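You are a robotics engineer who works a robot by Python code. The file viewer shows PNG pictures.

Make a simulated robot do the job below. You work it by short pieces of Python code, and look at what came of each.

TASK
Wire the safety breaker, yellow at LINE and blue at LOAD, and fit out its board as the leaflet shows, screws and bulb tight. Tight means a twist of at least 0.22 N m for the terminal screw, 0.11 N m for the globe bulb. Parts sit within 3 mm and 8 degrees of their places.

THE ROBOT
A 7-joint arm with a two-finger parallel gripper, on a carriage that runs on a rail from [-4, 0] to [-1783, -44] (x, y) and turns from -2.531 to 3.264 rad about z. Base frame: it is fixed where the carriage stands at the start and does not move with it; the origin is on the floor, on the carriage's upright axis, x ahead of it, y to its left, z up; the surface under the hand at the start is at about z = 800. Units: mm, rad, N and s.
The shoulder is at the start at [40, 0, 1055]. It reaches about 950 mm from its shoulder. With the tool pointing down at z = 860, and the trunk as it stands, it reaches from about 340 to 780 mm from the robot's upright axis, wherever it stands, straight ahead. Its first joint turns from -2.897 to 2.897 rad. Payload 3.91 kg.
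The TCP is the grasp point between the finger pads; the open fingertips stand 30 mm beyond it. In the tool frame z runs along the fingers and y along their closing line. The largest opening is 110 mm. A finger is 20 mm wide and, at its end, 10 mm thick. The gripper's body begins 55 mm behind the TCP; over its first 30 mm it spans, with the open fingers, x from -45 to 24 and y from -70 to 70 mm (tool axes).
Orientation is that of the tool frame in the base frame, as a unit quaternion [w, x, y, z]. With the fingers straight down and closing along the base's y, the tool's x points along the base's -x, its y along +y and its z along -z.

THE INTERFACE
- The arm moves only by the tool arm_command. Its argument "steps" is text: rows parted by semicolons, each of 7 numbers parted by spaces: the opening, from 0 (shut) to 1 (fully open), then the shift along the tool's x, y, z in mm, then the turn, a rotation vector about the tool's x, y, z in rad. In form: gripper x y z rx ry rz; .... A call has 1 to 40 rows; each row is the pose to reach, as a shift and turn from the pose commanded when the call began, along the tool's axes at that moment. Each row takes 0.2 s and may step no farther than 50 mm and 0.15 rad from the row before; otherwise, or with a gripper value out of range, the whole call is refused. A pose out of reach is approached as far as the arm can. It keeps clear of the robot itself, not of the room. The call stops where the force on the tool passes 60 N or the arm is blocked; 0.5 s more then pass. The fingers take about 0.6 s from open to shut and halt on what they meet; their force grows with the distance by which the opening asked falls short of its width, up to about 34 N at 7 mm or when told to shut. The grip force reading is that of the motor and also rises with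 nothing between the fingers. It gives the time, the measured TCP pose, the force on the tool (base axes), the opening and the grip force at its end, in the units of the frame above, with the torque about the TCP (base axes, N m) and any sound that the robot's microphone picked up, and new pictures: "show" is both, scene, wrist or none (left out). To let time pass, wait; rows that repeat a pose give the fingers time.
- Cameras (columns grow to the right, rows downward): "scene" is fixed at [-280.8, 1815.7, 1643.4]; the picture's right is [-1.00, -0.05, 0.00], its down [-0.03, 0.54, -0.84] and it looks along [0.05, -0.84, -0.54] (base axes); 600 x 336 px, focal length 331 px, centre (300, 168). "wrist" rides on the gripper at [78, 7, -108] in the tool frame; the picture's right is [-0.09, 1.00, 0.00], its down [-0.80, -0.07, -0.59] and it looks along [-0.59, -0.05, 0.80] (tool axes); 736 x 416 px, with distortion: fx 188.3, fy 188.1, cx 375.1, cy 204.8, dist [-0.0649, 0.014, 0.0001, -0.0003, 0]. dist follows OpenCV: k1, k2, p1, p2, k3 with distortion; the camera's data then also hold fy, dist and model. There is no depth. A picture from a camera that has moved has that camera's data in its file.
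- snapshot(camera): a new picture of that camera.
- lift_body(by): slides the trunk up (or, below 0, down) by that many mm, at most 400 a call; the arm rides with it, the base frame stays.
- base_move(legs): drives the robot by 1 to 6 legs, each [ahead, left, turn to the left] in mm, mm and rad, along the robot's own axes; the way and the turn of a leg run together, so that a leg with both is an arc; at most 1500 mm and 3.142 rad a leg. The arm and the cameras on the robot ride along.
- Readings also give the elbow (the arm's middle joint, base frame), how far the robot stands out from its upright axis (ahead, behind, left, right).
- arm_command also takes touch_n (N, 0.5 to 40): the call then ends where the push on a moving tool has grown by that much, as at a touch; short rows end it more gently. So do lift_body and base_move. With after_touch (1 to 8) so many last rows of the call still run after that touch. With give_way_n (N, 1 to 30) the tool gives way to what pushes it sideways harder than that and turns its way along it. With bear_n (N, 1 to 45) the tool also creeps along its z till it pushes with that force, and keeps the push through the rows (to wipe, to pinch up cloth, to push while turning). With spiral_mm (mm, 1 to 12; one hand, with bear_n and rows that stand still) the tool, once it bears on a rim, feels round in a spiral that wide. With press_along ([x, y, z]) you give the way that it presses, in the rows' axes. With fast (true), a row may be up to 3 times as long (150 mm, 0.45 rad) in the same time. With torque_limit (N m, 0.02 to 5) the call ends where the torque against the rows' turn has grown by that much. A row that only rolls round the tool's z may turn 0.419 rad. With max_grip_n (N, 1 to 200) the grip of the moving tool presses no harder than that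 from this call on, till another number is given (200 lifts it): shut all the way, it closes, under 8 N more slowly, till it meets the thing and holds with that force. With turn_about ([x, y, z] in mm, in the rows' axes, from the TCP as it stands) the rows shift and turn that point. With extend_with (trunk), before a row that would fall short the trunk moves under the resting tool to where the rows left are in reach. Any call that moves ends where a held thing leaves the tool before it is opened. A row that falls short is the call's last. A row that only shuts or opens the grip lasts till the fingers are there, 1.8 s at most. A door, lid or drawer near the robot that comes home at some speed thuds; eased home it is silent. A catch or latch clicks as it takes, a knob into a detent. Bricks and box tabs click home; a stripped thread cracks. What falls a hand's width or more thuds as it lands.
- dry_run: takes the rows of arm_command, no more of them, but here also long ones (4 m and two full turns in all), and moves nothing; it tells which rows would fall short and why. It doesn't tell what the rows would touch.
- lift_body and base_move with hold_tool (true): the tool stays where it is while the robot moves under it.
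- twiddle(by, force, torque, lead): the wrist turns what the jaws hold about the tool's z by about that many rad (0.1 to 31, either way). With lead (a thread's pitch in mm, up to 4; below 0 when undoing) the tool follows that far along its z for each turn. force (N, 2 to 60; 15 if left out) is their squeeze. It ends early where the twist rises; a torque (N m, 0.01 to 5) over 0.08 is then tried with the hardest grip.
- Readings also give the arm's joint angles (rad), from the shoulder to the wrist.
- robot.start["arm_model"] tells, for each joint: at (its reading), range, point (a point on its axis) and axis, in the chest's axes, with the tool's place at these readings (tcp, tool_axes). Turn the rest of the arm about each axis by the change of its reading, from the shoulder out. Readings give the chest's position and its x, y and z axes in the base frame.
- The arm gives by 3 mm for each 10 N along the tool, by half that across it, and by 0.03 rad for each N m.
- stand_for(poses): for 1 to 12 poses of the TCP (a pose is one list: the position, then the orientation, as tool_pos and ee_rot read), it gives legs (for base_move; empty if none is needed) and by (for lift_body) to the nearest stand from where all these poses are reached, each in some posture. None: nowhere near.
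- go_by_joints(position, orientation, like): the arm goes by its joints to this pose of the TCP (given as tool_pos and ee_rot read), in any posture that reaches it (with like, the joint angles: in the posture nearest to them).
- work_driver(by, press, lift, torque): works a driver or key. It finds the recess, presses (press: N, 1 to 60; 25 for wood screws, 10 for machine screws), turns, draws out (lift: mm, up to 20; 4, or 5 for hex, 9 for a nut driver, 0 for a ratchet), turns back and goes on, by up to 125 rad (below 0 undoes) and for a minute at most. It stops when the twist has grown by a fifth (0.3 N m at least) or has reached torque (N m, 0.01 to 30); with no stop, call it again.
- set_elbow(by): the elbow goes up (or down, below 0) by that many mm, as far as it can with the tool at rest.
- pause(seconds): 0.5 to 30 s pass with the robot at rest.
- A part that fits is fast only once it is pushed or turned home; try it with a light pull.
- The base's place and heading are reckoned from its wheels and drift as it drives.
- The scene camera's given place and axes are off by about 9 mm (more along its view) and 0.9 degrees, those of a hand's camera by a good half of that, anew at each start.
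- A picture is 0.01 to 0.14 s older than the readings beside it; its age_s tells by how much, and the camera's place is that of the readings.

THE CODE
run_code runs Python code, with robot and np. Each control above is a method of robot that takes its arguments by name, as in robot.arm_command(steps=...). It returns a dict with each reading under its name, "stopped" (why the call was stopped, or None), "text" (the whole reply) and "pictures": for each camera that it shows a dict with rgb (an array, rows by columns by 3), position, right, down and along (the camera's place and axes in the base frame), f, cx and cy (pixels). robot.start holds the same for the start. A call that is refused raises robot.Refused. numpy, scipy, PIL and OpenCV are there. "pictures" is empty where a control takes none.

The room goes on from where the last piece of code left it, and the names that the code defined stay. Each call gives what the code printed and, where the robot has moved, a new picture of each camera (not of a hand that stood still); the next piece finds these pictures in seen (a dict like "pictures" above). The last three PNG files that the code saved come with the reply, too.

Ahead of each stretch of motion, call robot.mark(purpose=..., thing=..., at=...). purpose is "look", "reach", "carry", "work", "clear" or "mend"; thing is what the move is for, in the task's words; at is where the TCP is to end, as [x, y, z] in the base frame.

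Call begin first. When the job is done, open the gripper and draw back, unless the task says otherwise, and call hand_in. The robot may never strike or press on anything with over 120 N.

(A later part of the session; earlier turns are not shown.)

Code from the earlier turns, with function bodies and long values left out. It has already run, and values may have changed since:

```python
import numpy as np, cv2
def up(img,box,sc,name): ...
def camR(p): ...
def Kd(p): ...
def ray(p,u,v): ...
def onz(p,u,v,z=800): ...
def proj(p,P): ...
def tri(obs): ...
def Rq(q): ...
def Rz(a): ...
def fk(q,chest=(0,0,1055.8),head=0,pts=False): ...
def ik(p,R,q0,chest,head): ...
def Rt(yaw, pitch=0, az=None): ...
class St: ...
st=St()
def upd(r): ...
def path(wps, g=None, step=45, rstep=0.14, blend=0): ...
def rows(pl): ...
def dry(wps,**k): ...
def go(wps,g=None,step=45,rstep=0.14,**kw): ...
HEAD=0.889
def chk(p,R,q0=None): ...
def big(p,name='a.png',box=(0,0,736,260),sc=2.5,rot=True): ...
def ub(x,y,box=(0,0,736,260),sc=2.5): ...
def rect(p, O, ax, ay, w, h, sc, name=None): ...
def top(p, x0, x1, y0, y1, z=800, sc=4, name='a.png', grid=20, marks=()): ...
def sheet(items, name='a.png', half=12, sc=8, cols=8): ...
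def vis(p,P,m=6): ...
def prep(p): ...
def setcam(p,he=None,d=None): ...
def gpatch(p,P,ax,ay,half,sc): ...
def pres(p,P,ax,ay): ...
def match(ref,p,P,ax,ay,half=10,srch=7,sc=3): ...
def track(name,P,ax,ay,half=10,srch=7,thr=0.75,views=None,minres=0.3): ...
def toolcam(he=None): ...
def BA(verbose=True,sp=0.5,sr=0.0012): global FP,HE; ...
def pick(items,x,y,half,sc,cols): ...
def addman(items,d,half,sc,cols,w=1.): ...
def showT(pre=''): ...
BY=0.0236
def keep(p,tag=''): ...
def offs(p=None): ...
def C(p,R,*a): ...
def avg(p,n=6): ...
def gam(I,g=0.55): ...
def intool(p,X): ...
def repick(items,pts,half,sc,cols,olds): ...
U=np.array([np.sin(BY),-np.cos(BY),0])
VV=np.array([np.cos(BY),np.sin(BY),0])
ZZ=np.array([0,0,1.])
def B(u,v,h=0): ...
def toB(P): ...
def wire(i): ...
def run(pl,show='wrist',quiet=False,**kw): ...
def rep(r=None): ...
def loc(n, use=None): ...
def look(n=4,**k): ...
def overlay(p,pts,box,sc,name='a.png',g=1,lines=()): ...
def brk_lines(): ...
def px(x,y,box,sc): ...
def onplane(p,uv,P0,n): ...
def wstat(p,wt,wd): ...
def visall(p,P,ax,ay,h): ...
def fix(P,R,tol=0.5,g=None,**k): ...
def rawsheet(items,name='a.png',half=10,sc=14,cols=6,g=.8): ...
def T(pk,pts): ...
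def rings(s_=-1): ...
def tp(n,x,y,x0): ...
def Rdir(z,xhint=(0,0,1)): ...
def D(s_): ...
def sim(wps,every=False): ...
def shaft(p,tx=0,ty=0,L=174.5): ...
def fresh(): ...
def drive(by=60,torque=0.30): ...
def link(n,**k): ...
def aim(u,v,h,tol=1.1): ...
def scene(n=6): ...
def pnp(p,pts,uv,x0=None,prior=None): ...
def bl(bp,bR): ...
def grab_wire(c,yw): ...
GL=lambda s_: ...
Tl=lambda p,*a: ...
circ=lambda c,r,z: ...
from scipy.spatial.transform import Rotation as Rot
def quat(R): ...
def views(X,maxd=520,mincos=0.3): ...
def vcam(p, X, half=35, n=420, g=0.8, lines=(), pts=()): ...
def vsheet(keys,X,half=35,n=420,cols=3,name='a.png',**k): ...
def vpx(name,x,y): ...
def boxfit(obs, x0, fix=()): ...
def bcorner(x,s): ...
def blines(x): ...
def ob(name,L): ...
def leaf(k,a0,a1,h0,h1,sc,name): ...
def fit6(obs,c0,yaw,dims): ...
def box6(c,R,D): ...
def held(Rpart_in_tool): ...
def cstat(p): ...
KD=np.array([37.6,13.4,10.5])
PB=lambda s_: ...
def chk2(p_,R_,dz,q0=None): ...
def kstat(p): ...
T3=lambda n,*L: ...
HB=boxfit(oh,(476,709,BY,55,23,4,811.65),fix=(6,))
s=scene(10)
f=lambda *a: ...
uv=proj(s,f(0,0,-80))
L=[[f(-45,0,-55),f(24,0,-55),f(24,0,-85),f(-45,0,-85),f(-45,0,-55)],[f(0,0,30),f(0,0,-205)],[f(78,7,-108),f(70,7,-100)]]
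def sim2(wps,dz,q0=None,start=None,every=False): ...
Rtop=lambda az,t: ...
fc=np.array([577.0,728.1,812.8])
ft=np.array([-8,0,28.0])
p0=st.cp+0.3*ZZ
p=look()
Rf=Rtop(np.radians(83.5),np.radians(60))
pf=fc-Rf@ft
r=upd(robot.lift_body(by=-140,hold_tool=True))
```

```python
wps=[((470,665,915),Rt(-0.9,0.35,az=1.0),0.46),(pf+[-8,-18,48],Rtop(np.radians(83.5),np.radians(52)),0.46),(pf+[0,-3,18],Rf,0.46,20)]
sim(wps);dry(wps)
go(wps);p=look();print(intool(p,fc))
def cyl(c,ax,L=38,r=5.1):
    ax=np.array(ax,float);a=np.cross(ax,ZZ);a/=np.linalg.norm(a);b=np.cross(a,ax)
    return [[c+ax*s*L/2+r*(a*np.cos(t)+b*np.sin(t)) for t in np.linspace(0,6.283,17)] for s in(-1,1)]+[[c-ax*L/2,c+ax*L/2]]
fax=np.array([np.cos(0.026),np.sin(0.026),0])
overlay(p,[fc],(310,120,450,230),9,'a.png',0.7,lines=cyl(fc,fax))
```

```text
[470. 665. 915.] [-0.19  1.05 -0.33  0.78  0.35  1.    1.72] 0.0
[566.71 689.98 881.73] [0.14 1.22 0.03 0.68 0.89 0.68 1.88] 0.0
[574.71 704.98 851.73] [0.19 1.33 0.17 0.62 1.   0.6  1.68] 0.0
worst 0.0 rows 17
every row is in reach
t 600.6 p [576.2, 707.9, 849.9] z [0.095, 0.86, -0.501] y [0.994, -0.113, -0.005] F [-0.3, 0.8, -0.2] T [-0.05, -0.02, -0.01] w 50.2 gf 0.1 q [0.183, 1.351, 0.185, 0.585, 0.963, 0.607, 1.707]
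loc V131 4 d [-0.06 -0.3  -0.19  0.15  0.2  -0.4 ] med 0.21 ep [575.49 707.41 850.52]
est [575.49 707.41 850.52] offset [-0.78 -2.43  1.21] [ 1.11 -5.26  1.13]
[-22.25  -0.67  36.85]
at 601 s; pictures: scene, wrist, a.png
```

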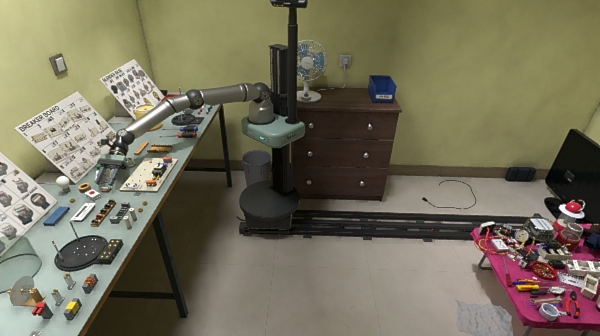

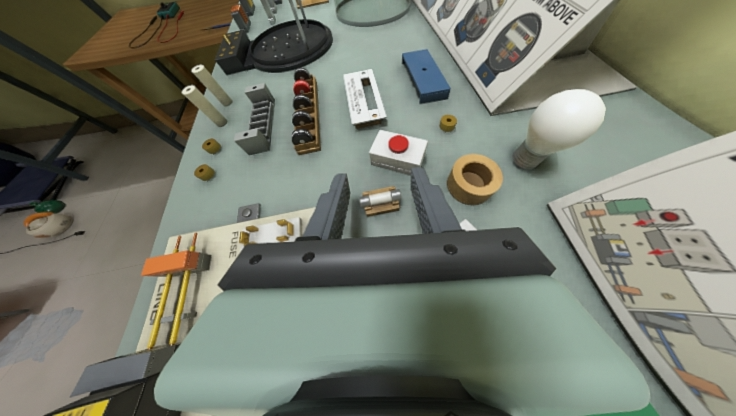

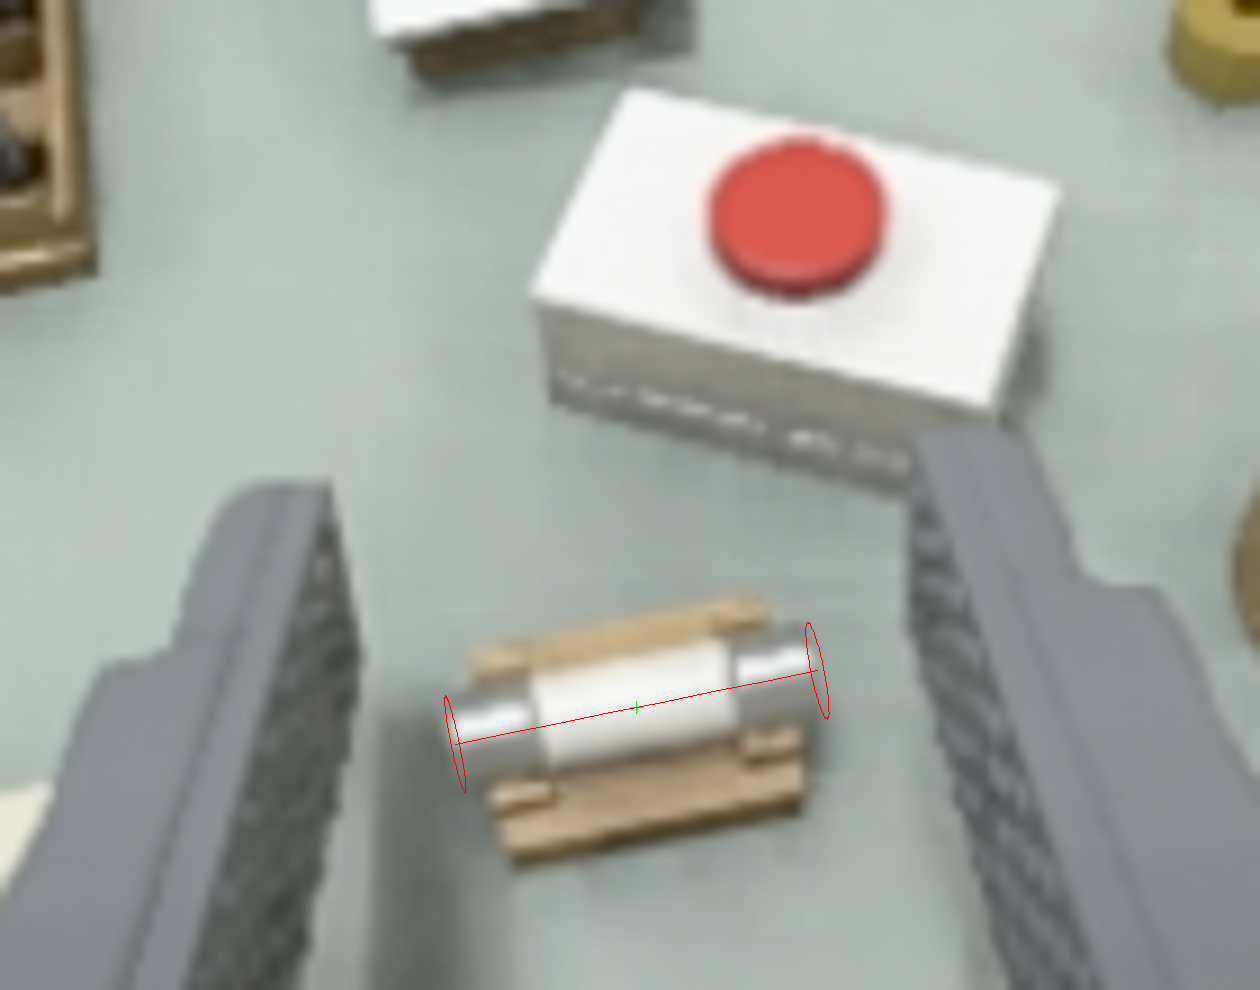

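```python
ft=np.array([-8.5,0,27.3]);pf=fc-Rf@ft
st.op=np.array([-0.6,-1.8,1.0])
r=go([C(pf+[0,0,8],Rf,0.44,10),C(pf,Rf,0.44,4)],touch_n=4);p=look();print(r['stopped'],intool(p,fc))
overlay(p,[fc],(320,130,440,230),10,'a.png',0.7,lines=cyl(fc,fax))
```

```text
t 601.7 p [573.9, 709.5, 833.3] z [0.102, 0.86, -0.5] y [0.993, -0.115, 0.005] F [0.4, 0.4, 0.3] T [0.0, -0.05, 0.02] w 48.3 gf 0.0 q [0.183, 1.381, 0.197, 0.572, 0.969, 0.592, 1.676]
loc V132 2 d [-0.02 -0.28 -0.08  0.    0.08 -0.26] med 0.13 ep [574.34 708.8  833.49]
est [574.34 708.8  833.49] offset [-0.13 -1.77  1.32] [ 2.01 -0.63  2.76]
None [-8.17  0.33 27.22]
at 602 s; pictures: scene, wrist, a.png
```

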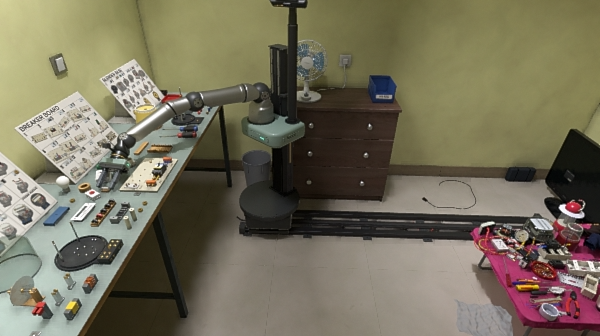

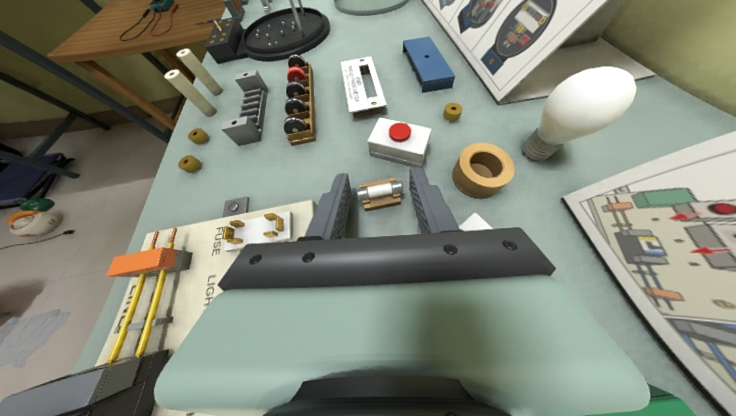

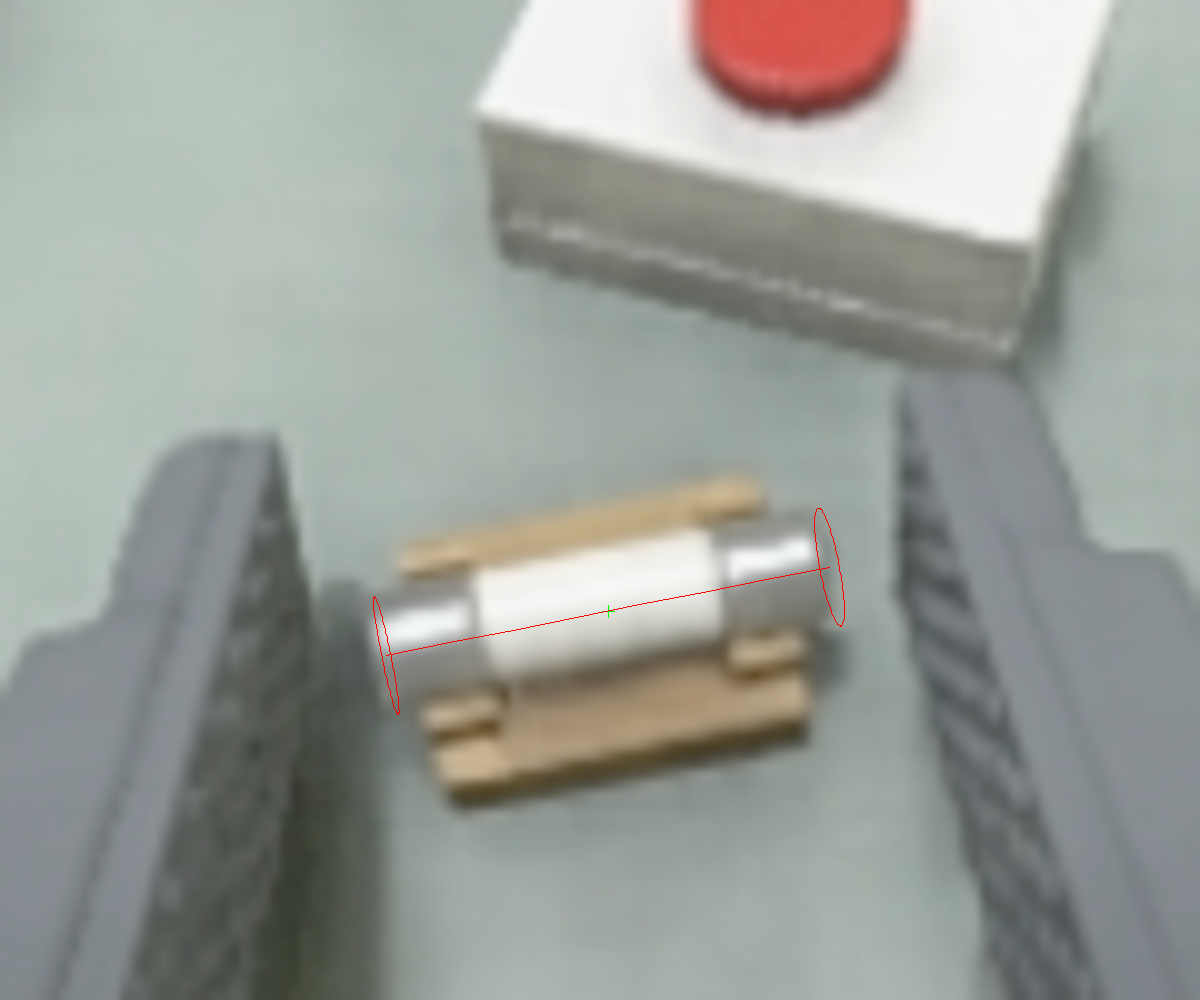

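```python
ft=intool(p,fc);ft[1]=0
go([(st.cp,None,0.0)],max_grip_n=10);p=look()
overlay(p,[Tl(p,*ft)],(320,130,440,230),10,'a.png',0.7,lines=cyl(Tl(p,*ft),p['eR'][:,1]))
```

```text
t 602.6 p [573.9, 709.5, 833.5] z [0.092, 0.861, -0.501] y [0.995, -0.105, 0.003] F [-0.1, 0.2, -0.4] T [0.0, 0.02, -0.04] w 38.1 gf 6.2 q [0.183, 1.386, 0.195, 0.559, 0.965, 0.604, 1.679]
    {'mean force': [0.13, -0.03, 0.21]} 
loc V133 2 d [ 0.21  0.03  0.25 -0.05 -0.24  0.07] med 0.13 ep [574.38 708.37 833.57]
est [574.38 708.37 833.57] offset [-0.18 -1.34  1.24] [ 1.93 -1.8  -6.57]
at 603 s; pictures: scene, wrist, a.png
```

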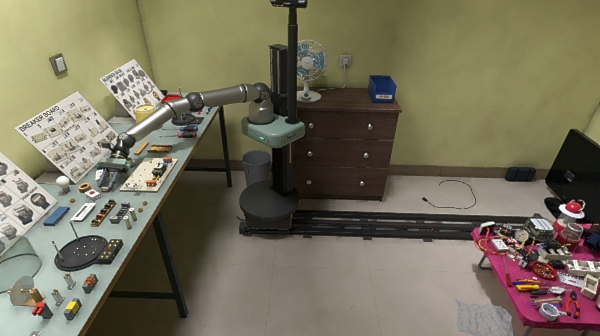

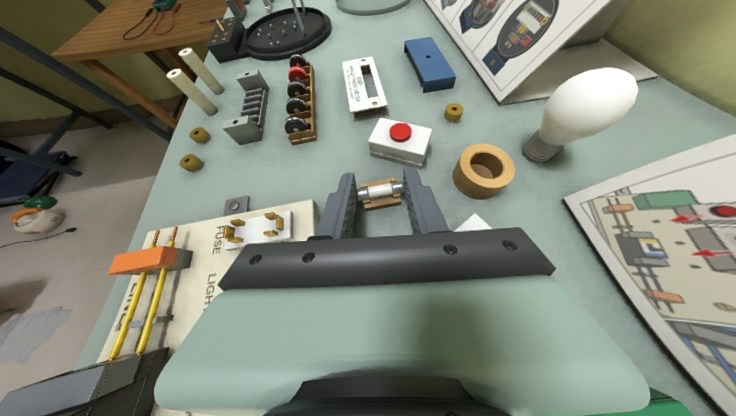

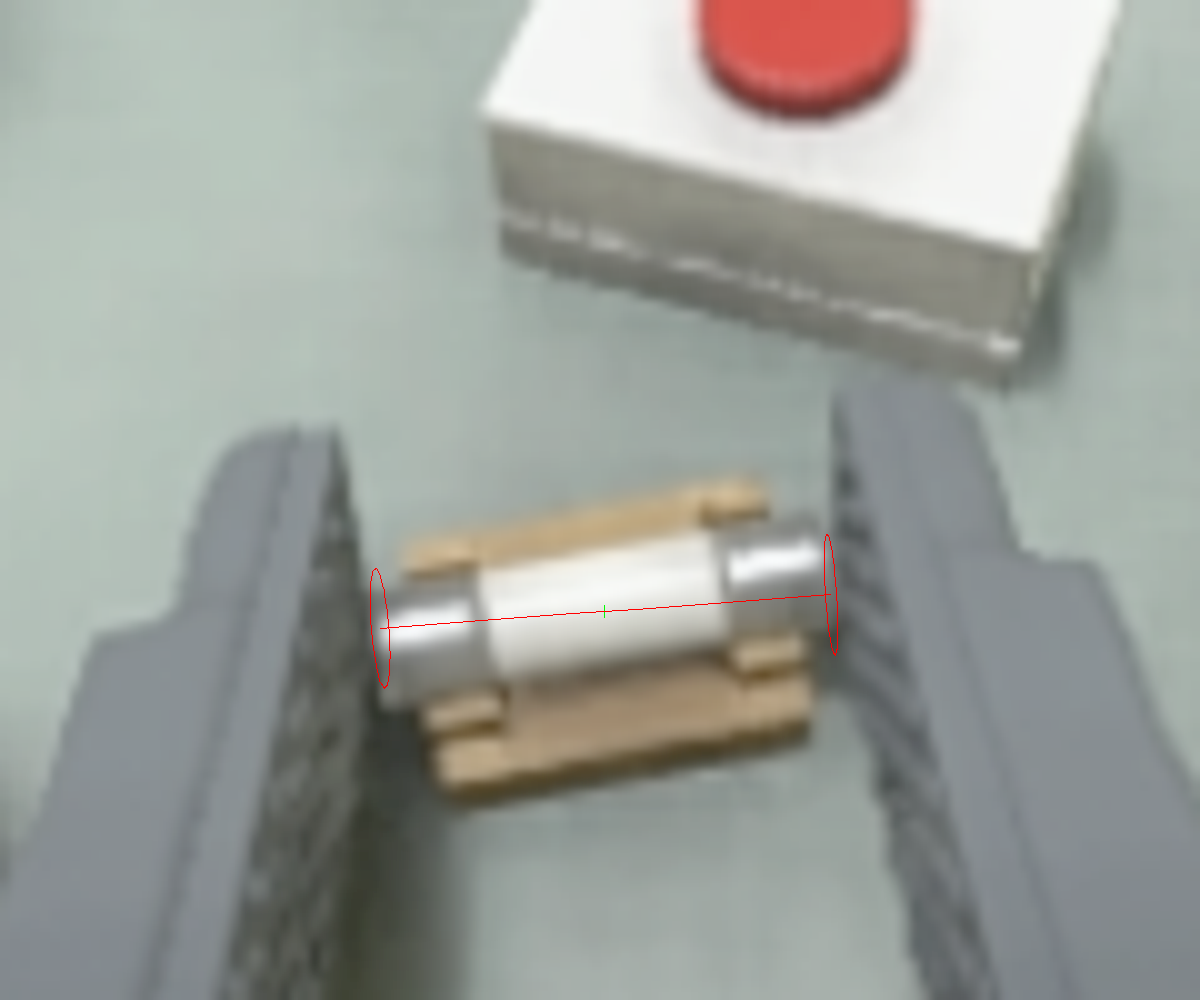

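```python
robot.mark(purpose='carry',thing='fuse',at=B(-108.1,80.3,45).tolist())
go([(st.cp+[0,0,5],None,0.0,3)],touch_n=4,quiet=True,show='none')
go([(st.cp+[-1,-4,14],None,0.0,8)],max_grip_n=18);p=look()
overlay(p,[Tl(p,*ft)],(320,130,440,230),10,'a.png',0.7,lines=cyl(Tl(p,*ft),p['eR'][:,1]))
```

```text
t 604.3 p [575.2, 705.3, 852.7] z [0.092, 0.861, -0.501] y [0.995, -0.105, 0.003] F [-0.2, 0.0, -0.9] T [0.02, -0.04, 0.02] w 37.6 gf 15.1 q [0.194, 1.335, 0.197, 0.613, 0.967, 0.602, 1.677]
loc V134 5 d [-0.38 -0.43 -0.33  0.1   0.35 -0.51] med 0.22 ep [575.14 704.66 852.6 ]
est [575.14 704.66 852.6 ] offset [-1.94 -1.63  1.22] [ 1.84 -2.57 -5.68]
at 604 s; pictures: scene, wrist, a.png
```

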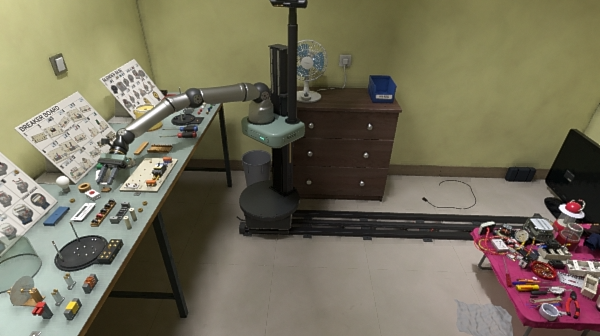

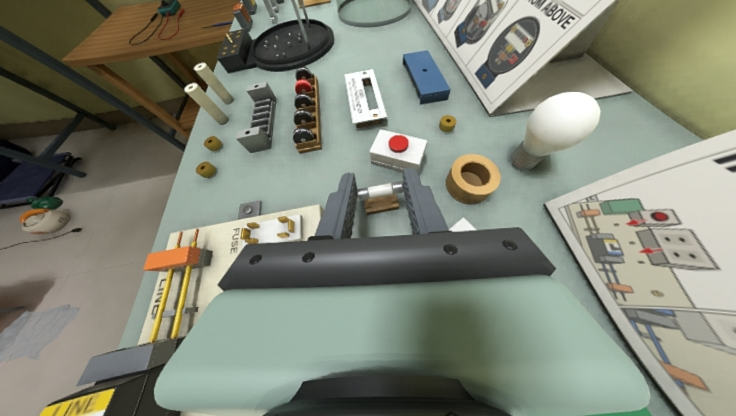

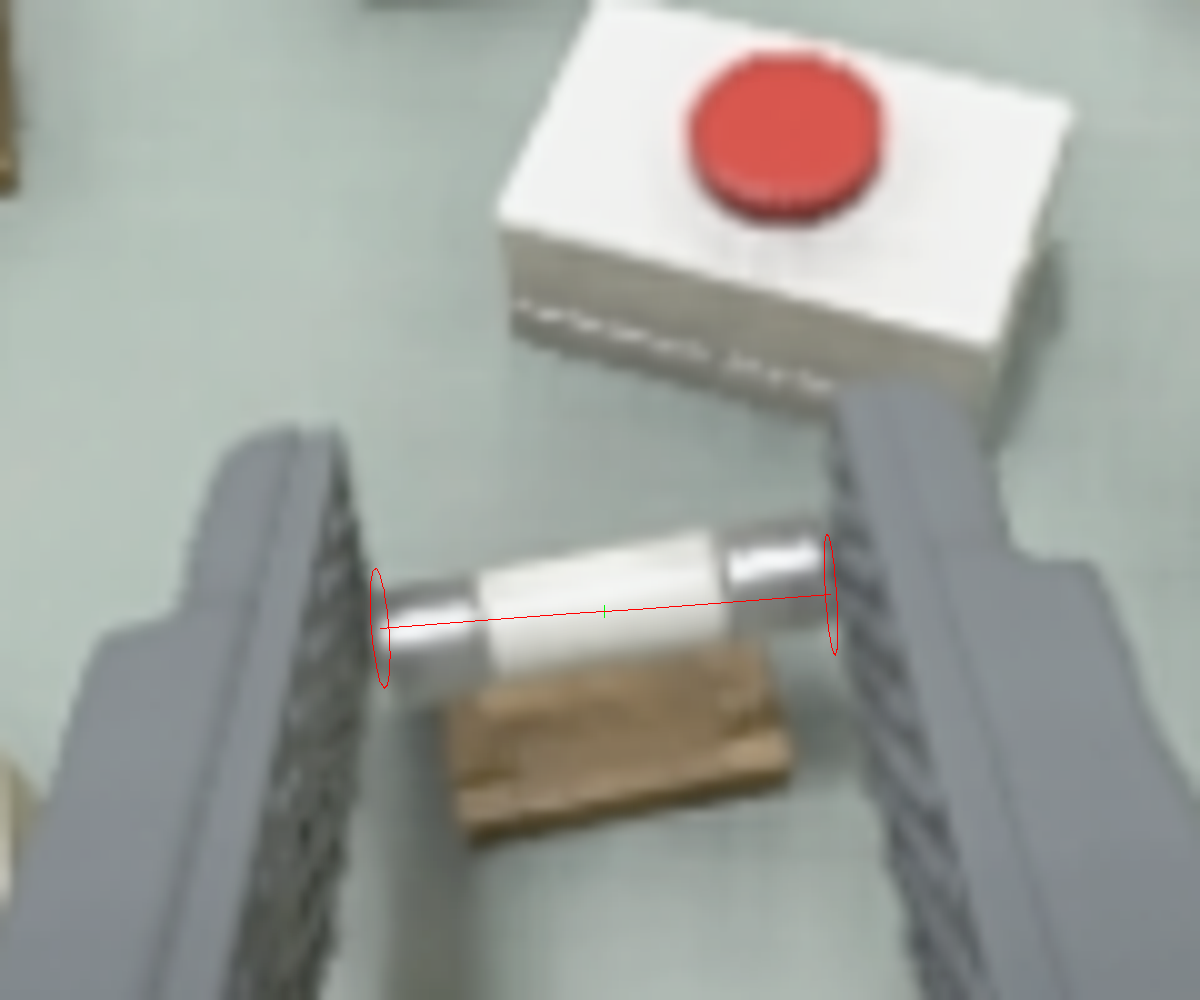

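```python
fd=np.array([0.05,0.995,0.088]);fd/=np.linalg.norm(fd)
def align(R,a_t,a_w):
    a=R@a_t;ax=np.cross(a,a_w);s=np.linalg.norm(ax);return Rot.from_rotvec(ax/s*np.arctan2(s,a@a_w)).as_matrix()@R
Rp=align(Rtop(np.pi/2+BY,np.radians(52)),fd,VV);print(Rp[:,2],Rp[:,1])
FH=B(-108.1,80.3,17.9);ps=FH-Rp@ft;print(ps)
st.op=np.array([0.0,-1.2,1.2]);st.oR=np.eye(3)
wps=[(st.cp+[-15,-5,22],None,0),C(ps+[20,-3,32],Rp,0),C(ps+[0,0,16],Rp,0,15),C(ps+[0,0,8],Rp,0,8)]
sim(wps);go(wps);p=look()
def fstat(p):
    c=Tl(p,*ft);a=p['eR']@fd;print('fuse',toB(c),'ends',toB(c-19*a),toB(c+19*a));return c,a
c,a=fstat(p)
HL=[[B(-108.1+du,80.3+s*v,14.2) for v in(10.5,18.5)] for s in(-1,1) for du in(-7.2,7.2)]+[[B(-108.1+du,80.3+s*21.3,14.2) for du in(-4.7,4.7)] for s in(-1,1)]+blines(HB)[1:2]
overlay(p,[],(320,140,440,240),10,'a.png',0.7,lines=cyl(c,a)+HL)
```

```text
[ 0.07  0.79 -0.62] [ 1.   -0.08  0.01]
[472.98 693.1  852.73]
[558.2  698.03 875.81] [0.22 1.21 0.25 0.81 1.   0.53 1.6 ] 0.0
[492.98 688.9  885.93] [0.15 1.03 0.18 1.08 0.95 0.48 1.67] 0.0
[472.98 691.9  869.93] [0.16 1.02 0.23 1.15 0.99 0.41 1.61] 0.0
[472.98 691.9  861.93] [0.16 1.04 0.25 1.15 0.99 0.4  1.59] 0.0
worst 0.0 rows 6
t 605.8 p [474.5, 693.7, 861.4] z [0.065, 0.786, -0.615] y [0.997, -0.071, 0.016] F [-1.0, -0.1, 0.8] T [0.01, 0.02, 0.0] w 37.6 gf 15.6 q [0.161, 1.045, 0.244, 1.138, 0.988, 0.407, 1.588]
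loc V135 3 d [-0.1  -0.11 -0.09  0.03  0.07 -0.19] med 0.06 ep [474.04 693.52 861.43]
est [474.04 693.52 861.43] offset [-1.07 -1.62  0.49] [-1.05  1.59 -5.18]
fuse [-108.53   81.33   26.63] ends [-108.43   62.33   26.59] [-108.62  100.33   26.66]
at 606 s; pictures: scene, wrist, a.png
```

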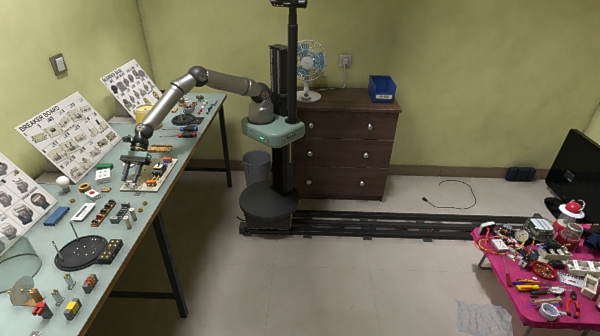

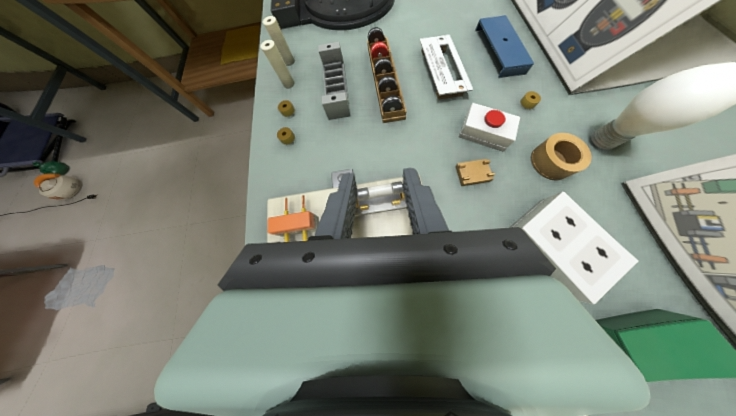

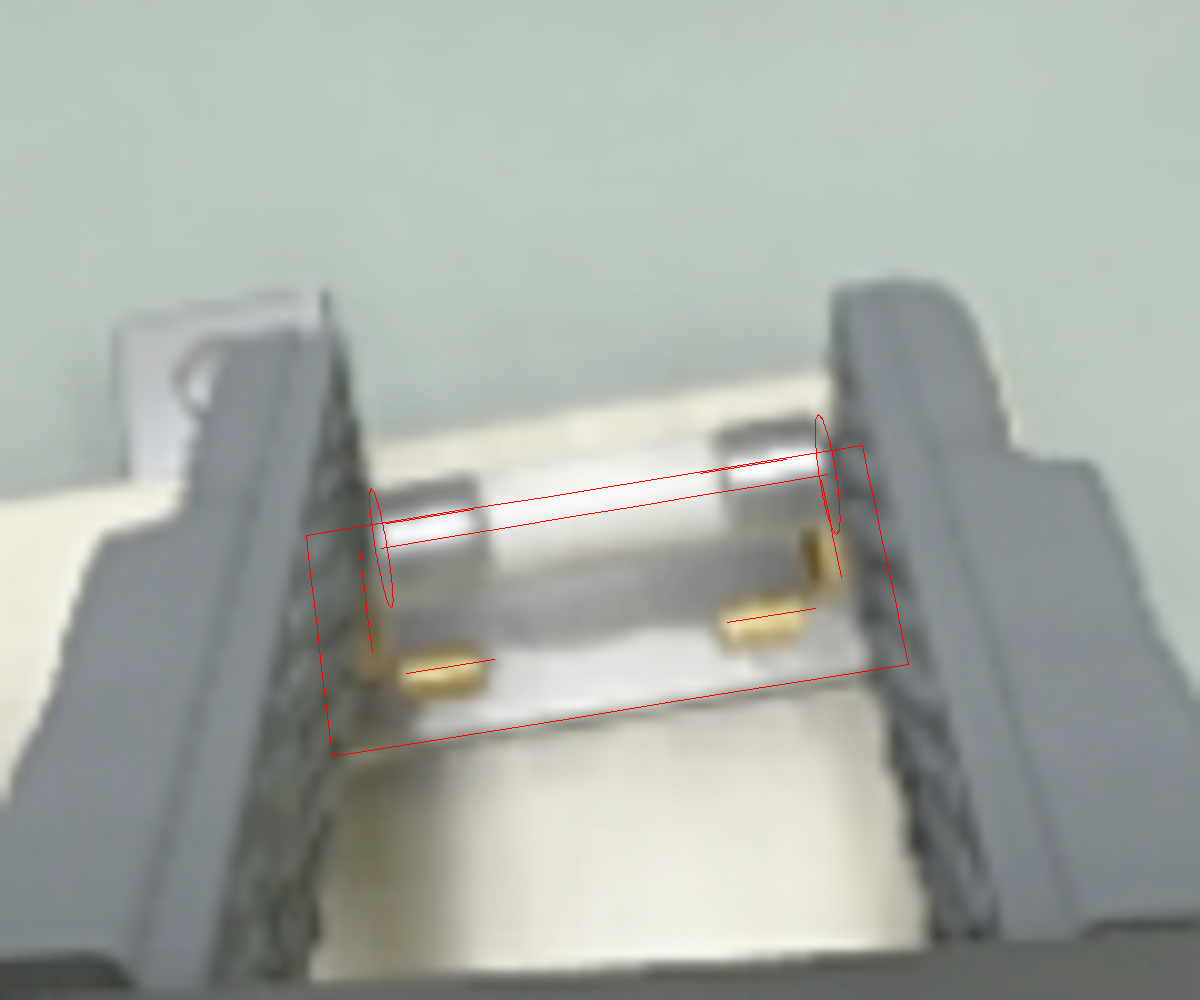

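```python
t1=st.cp-1.3*VV+0.5*U-3*ZZ
r=go([(t1,None,0,3),(t1-3*ZZ,None,0,2)],touch_n=3);p=look();c,a=fstat(p)
overlay(p,[],(335,155,425,225),14,'a.png',0.8,lines=cyl(c,a)[:2]+HL)
overlay(p,[],(335,155,425,225),14,'b.png',0.8)
```

```text
t 606.9 p [472.1, 694.5, 855.8] z [0.063, 0.786, -0.616] y [0.998, -0.068, 0.016] F [1.1, 0.2, 0.4] T [0.03, -0.04, -0.03] w 37.6 gf 15.4 q [0.164, 1.054, 0.255, 1.143, 0.995, 0.396, 1.571]
loc V136 4 d [-0.02 -1.03 -0.82  0.02  0.01 -0.69] med 0.23 ep [472.43 693.32 855.28]
est [472.43 693.32 855.28] offset [-0.74 -1.95  0.65] [ 0.11  0.83 -6.95]
fuse [-108.34   79.66   20.45] ends [-108.21   60.66   20.44] [-108.48   98.66   20.47]
at 607 s; pictures: scene, wrist, a.png, b.png
```

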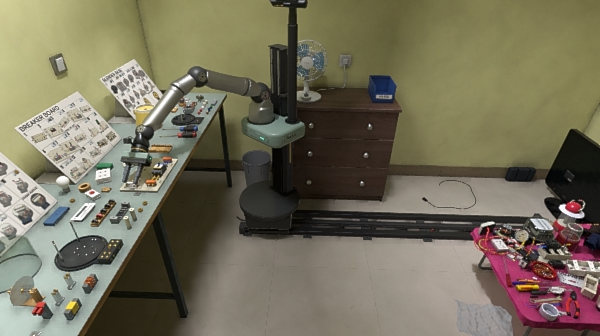

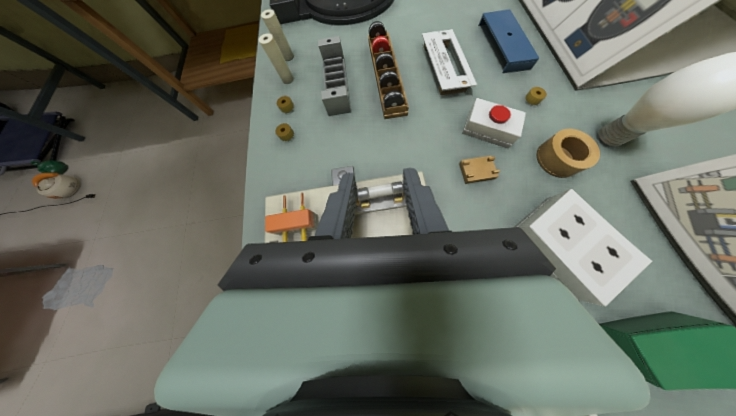

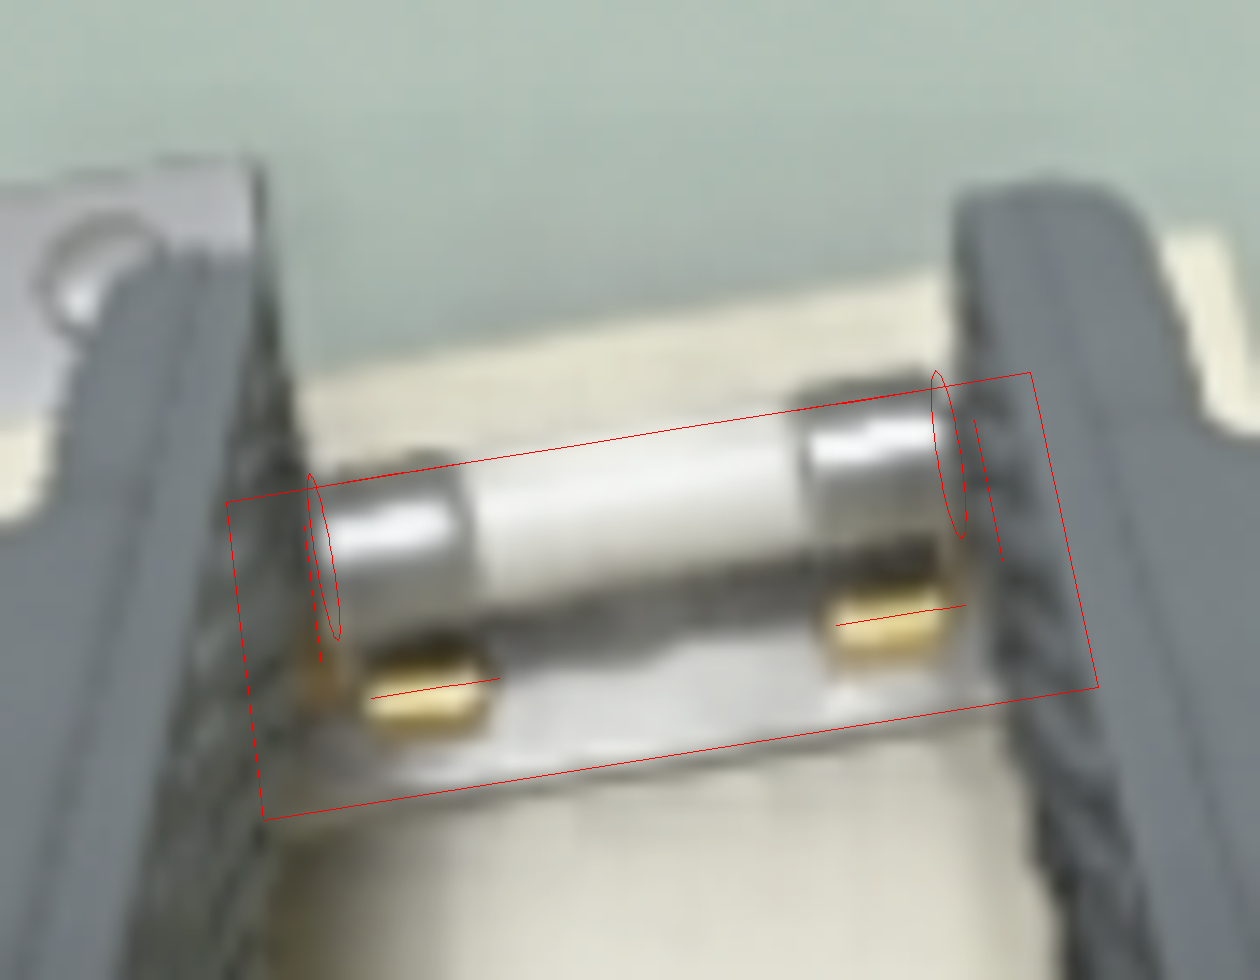

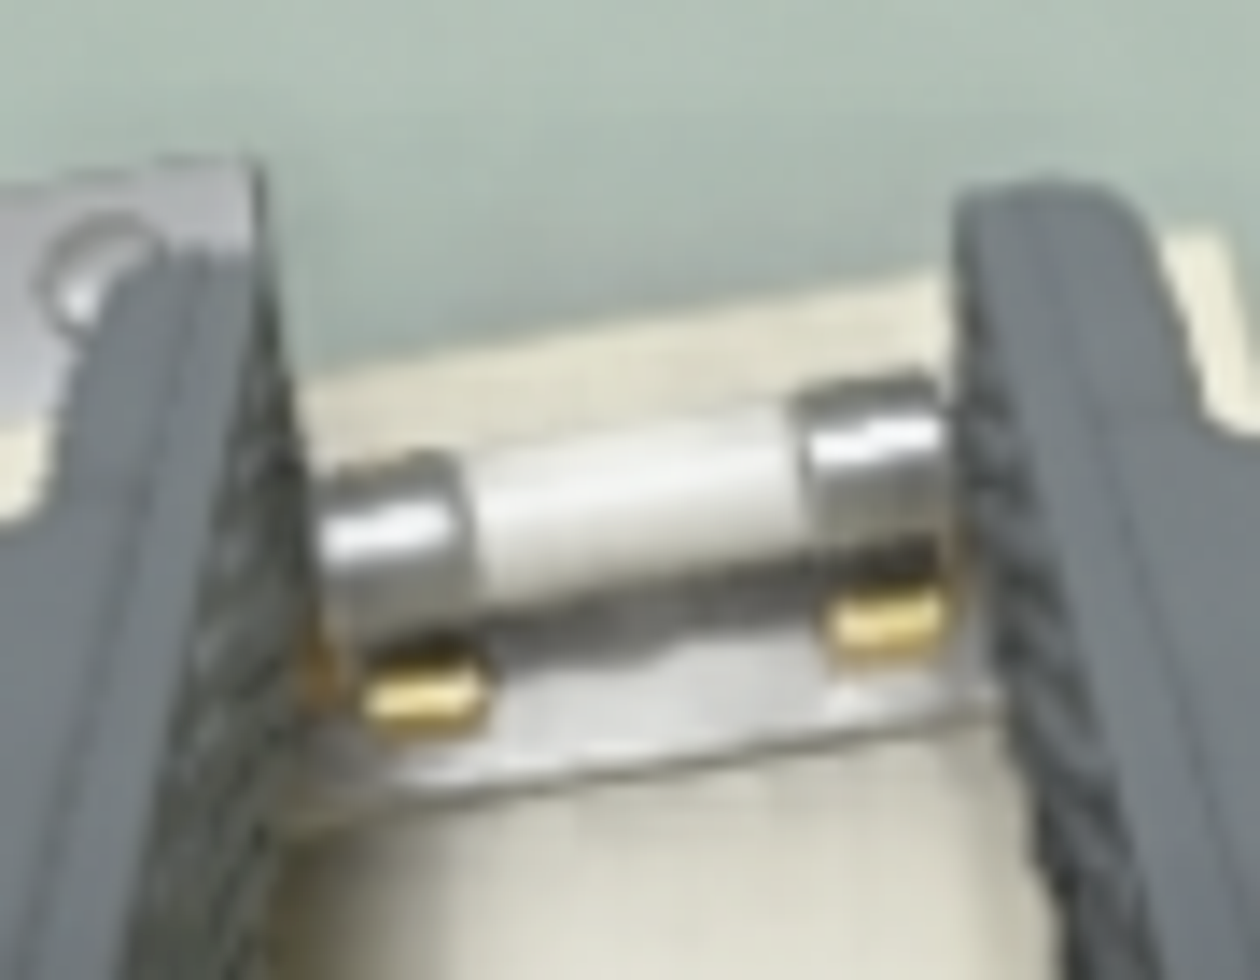

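```python
t1=st.cp+0.5*U-1*ZZ
r=go([(t1,None,0,2),(t1-5*ZZ,None,0,1.0)],touch_n=2.5);p=look();c,a=fstat(p)
overlay(p,[],(335,155,425,225),14,'a.png',0.8,lines=cyl(c,a)[:2]+HL)
```

```text
t 608.5 p [472.1, 693.3, 853.1] z [0.066, 0.786, -0.614] y [0.997, -0.072, 0.015] F [-1.1, -0.1, 0.4] T [-0.01, 0.03, 0.0] w 37.6 gf 15.5 q [0.169, 1.056, 0.262, 1.148, 0.998, 0.391, 1.56]
    {'stopped in row 6': "the force on the tool changed by as much as was asked; the commanded pose now lies on the row's line, as far along as the tool got"} 
loc V137 3 d [ 0.18 -0.64 -0.07 -0.19 -0.05 -0.24] med 0.06 ep [472.14 692.48 852.87]
est [472.14 692.48 852.87] offset [-0.44 -1.6   0.23] [-1.38  0.63 -5.53]
fuse [-107.53   79.38   18.06] ends [-107.43   60.38   18.05] [-107.64   98.38   18.08]
at 609 s; pictures: scene, wrist, a.png
```

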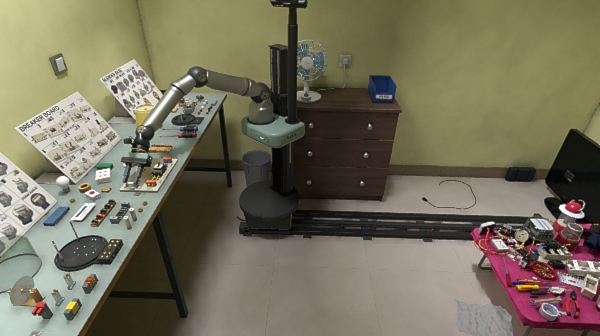

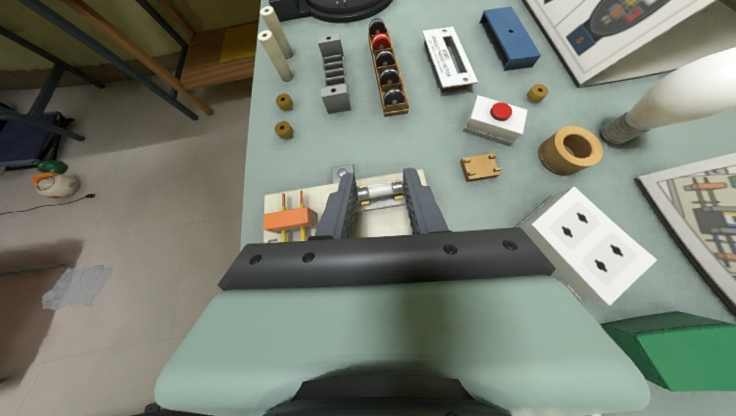

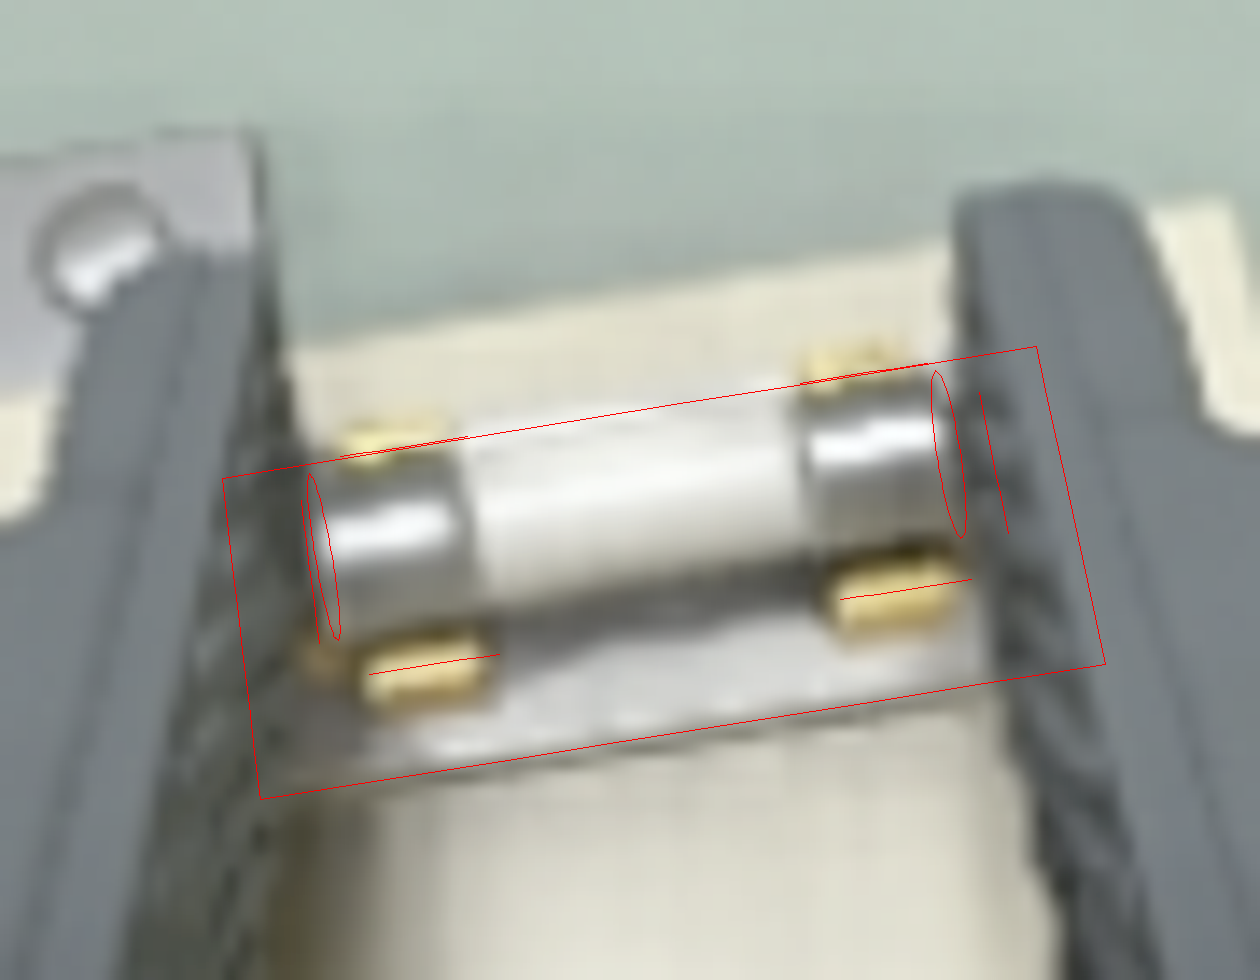

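```python
go([(st.cp+0.3*ZZ,None,0.40),(st.cp+0.3*ZZ,None,0.40)],max_grip_n=200);p=look()
overlay(p,[],(335,155,425,225),14,'a.png',0.8,lines=cyl(B(-107.8,79.8,9.6),VV)[:2]+HL)
```

```text
t 609.3 p [472.0, 693.3, 853.1] z [0.066, 0.786, -0.614] y [0.997, -0.072, 0.015] F [-0.2, 0.8, -0.4] T [0.0, 0.0, 0.0] w 43.4 gf 0.4 q [0.169, 1.056, 0.264, 1.148, 0.998, 0.391, 1.56]
loc V138 2 d [ 0.04 -0.54  0.11 -0.11 -0.1  -0.44] med 0.05 ep [471.9  692.58 853.04]
est [471.9  692.58 853.04] offset [-0.2  -1.71  0.36] [-1.46  0.65 -5.38]
at 609 s; pictures: scene, wrist, a.png
```

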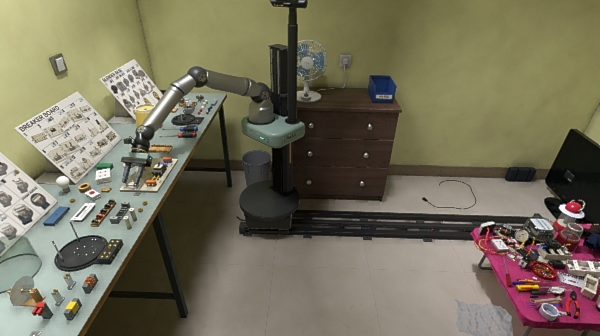

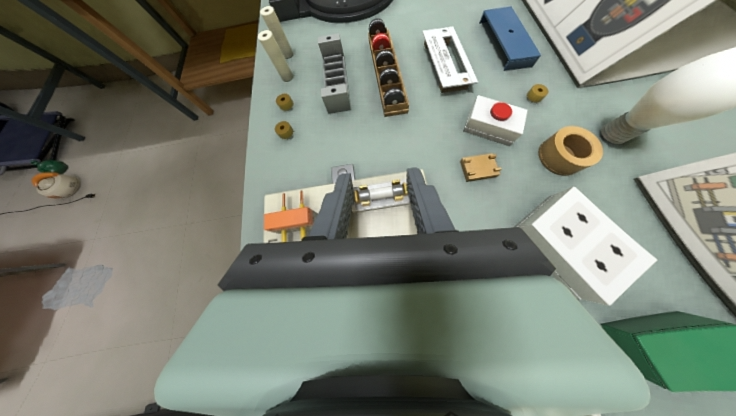

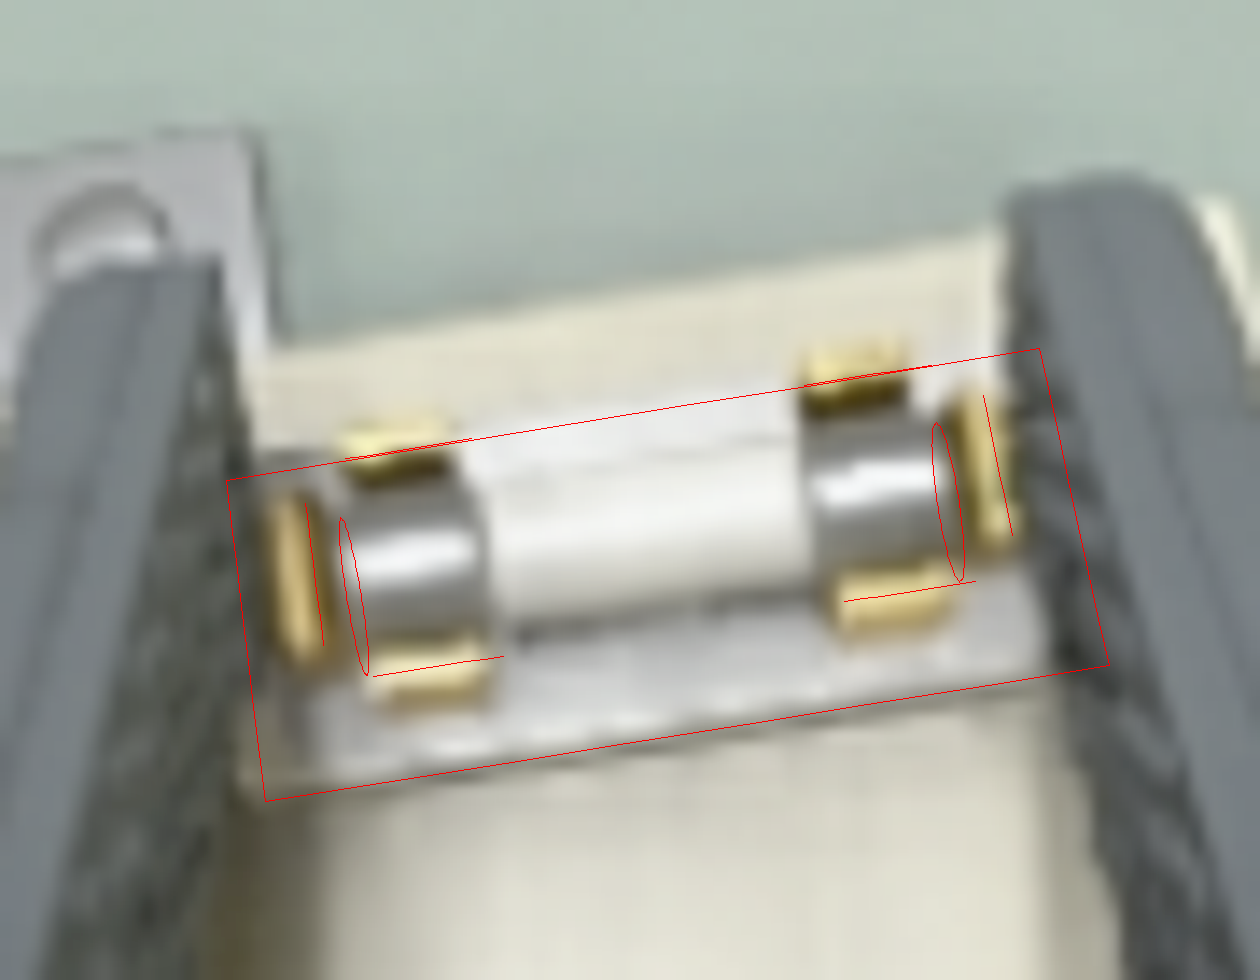

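```python
robot.mark(purpose='work',thing='fuse',at=(st.cp+0.8*U).tolist())
p0=st.cp+0.8*U+0.3*VV
go([(p0+4*ZZ,None,0.40),(p0+4*ZZ,None,0.0),(p0+4*ZZ,None,0.0)],quiet=True,show='none')
r=go([(p0-1*ZZ,None,0.0,2),(p0-7*ZZ,None,0.0,1.2)],touch_n=12);p=look()
print('edge',toB(Tl(p,-10,0,30)))
```

```text
t 612.6 p [472.8, 692.1, 853.2] z [0.068, 0.791, -0.608] y [0.997, -0.07, 0.021] F [0.0, -0.9, 2.7] T [0.01, -0.03, -0.02] w 0.0 gf 23.2 q [0.178, 1.054, 0.274, 1.155, 1.004, 0.382, 1.543]
    {'stopped in row 8': "the force on the tool changed by as much as was asked; the commanded pose now lies on the row's line, as far along as the tool got"} 
loc V139 5 d [-0.32 -0.64  0.45 -0.1  -0.38 -0.68] med 0.11 ep [472.87 691.63 853.75]
est [472.87 691.63 853.75] offset [-0.85 -1.54 -0.55] [-7.75  6.34 -6.21]
edge [-107.9    80.37   15.91]
at 613 s; pictures: scene, wrist
```

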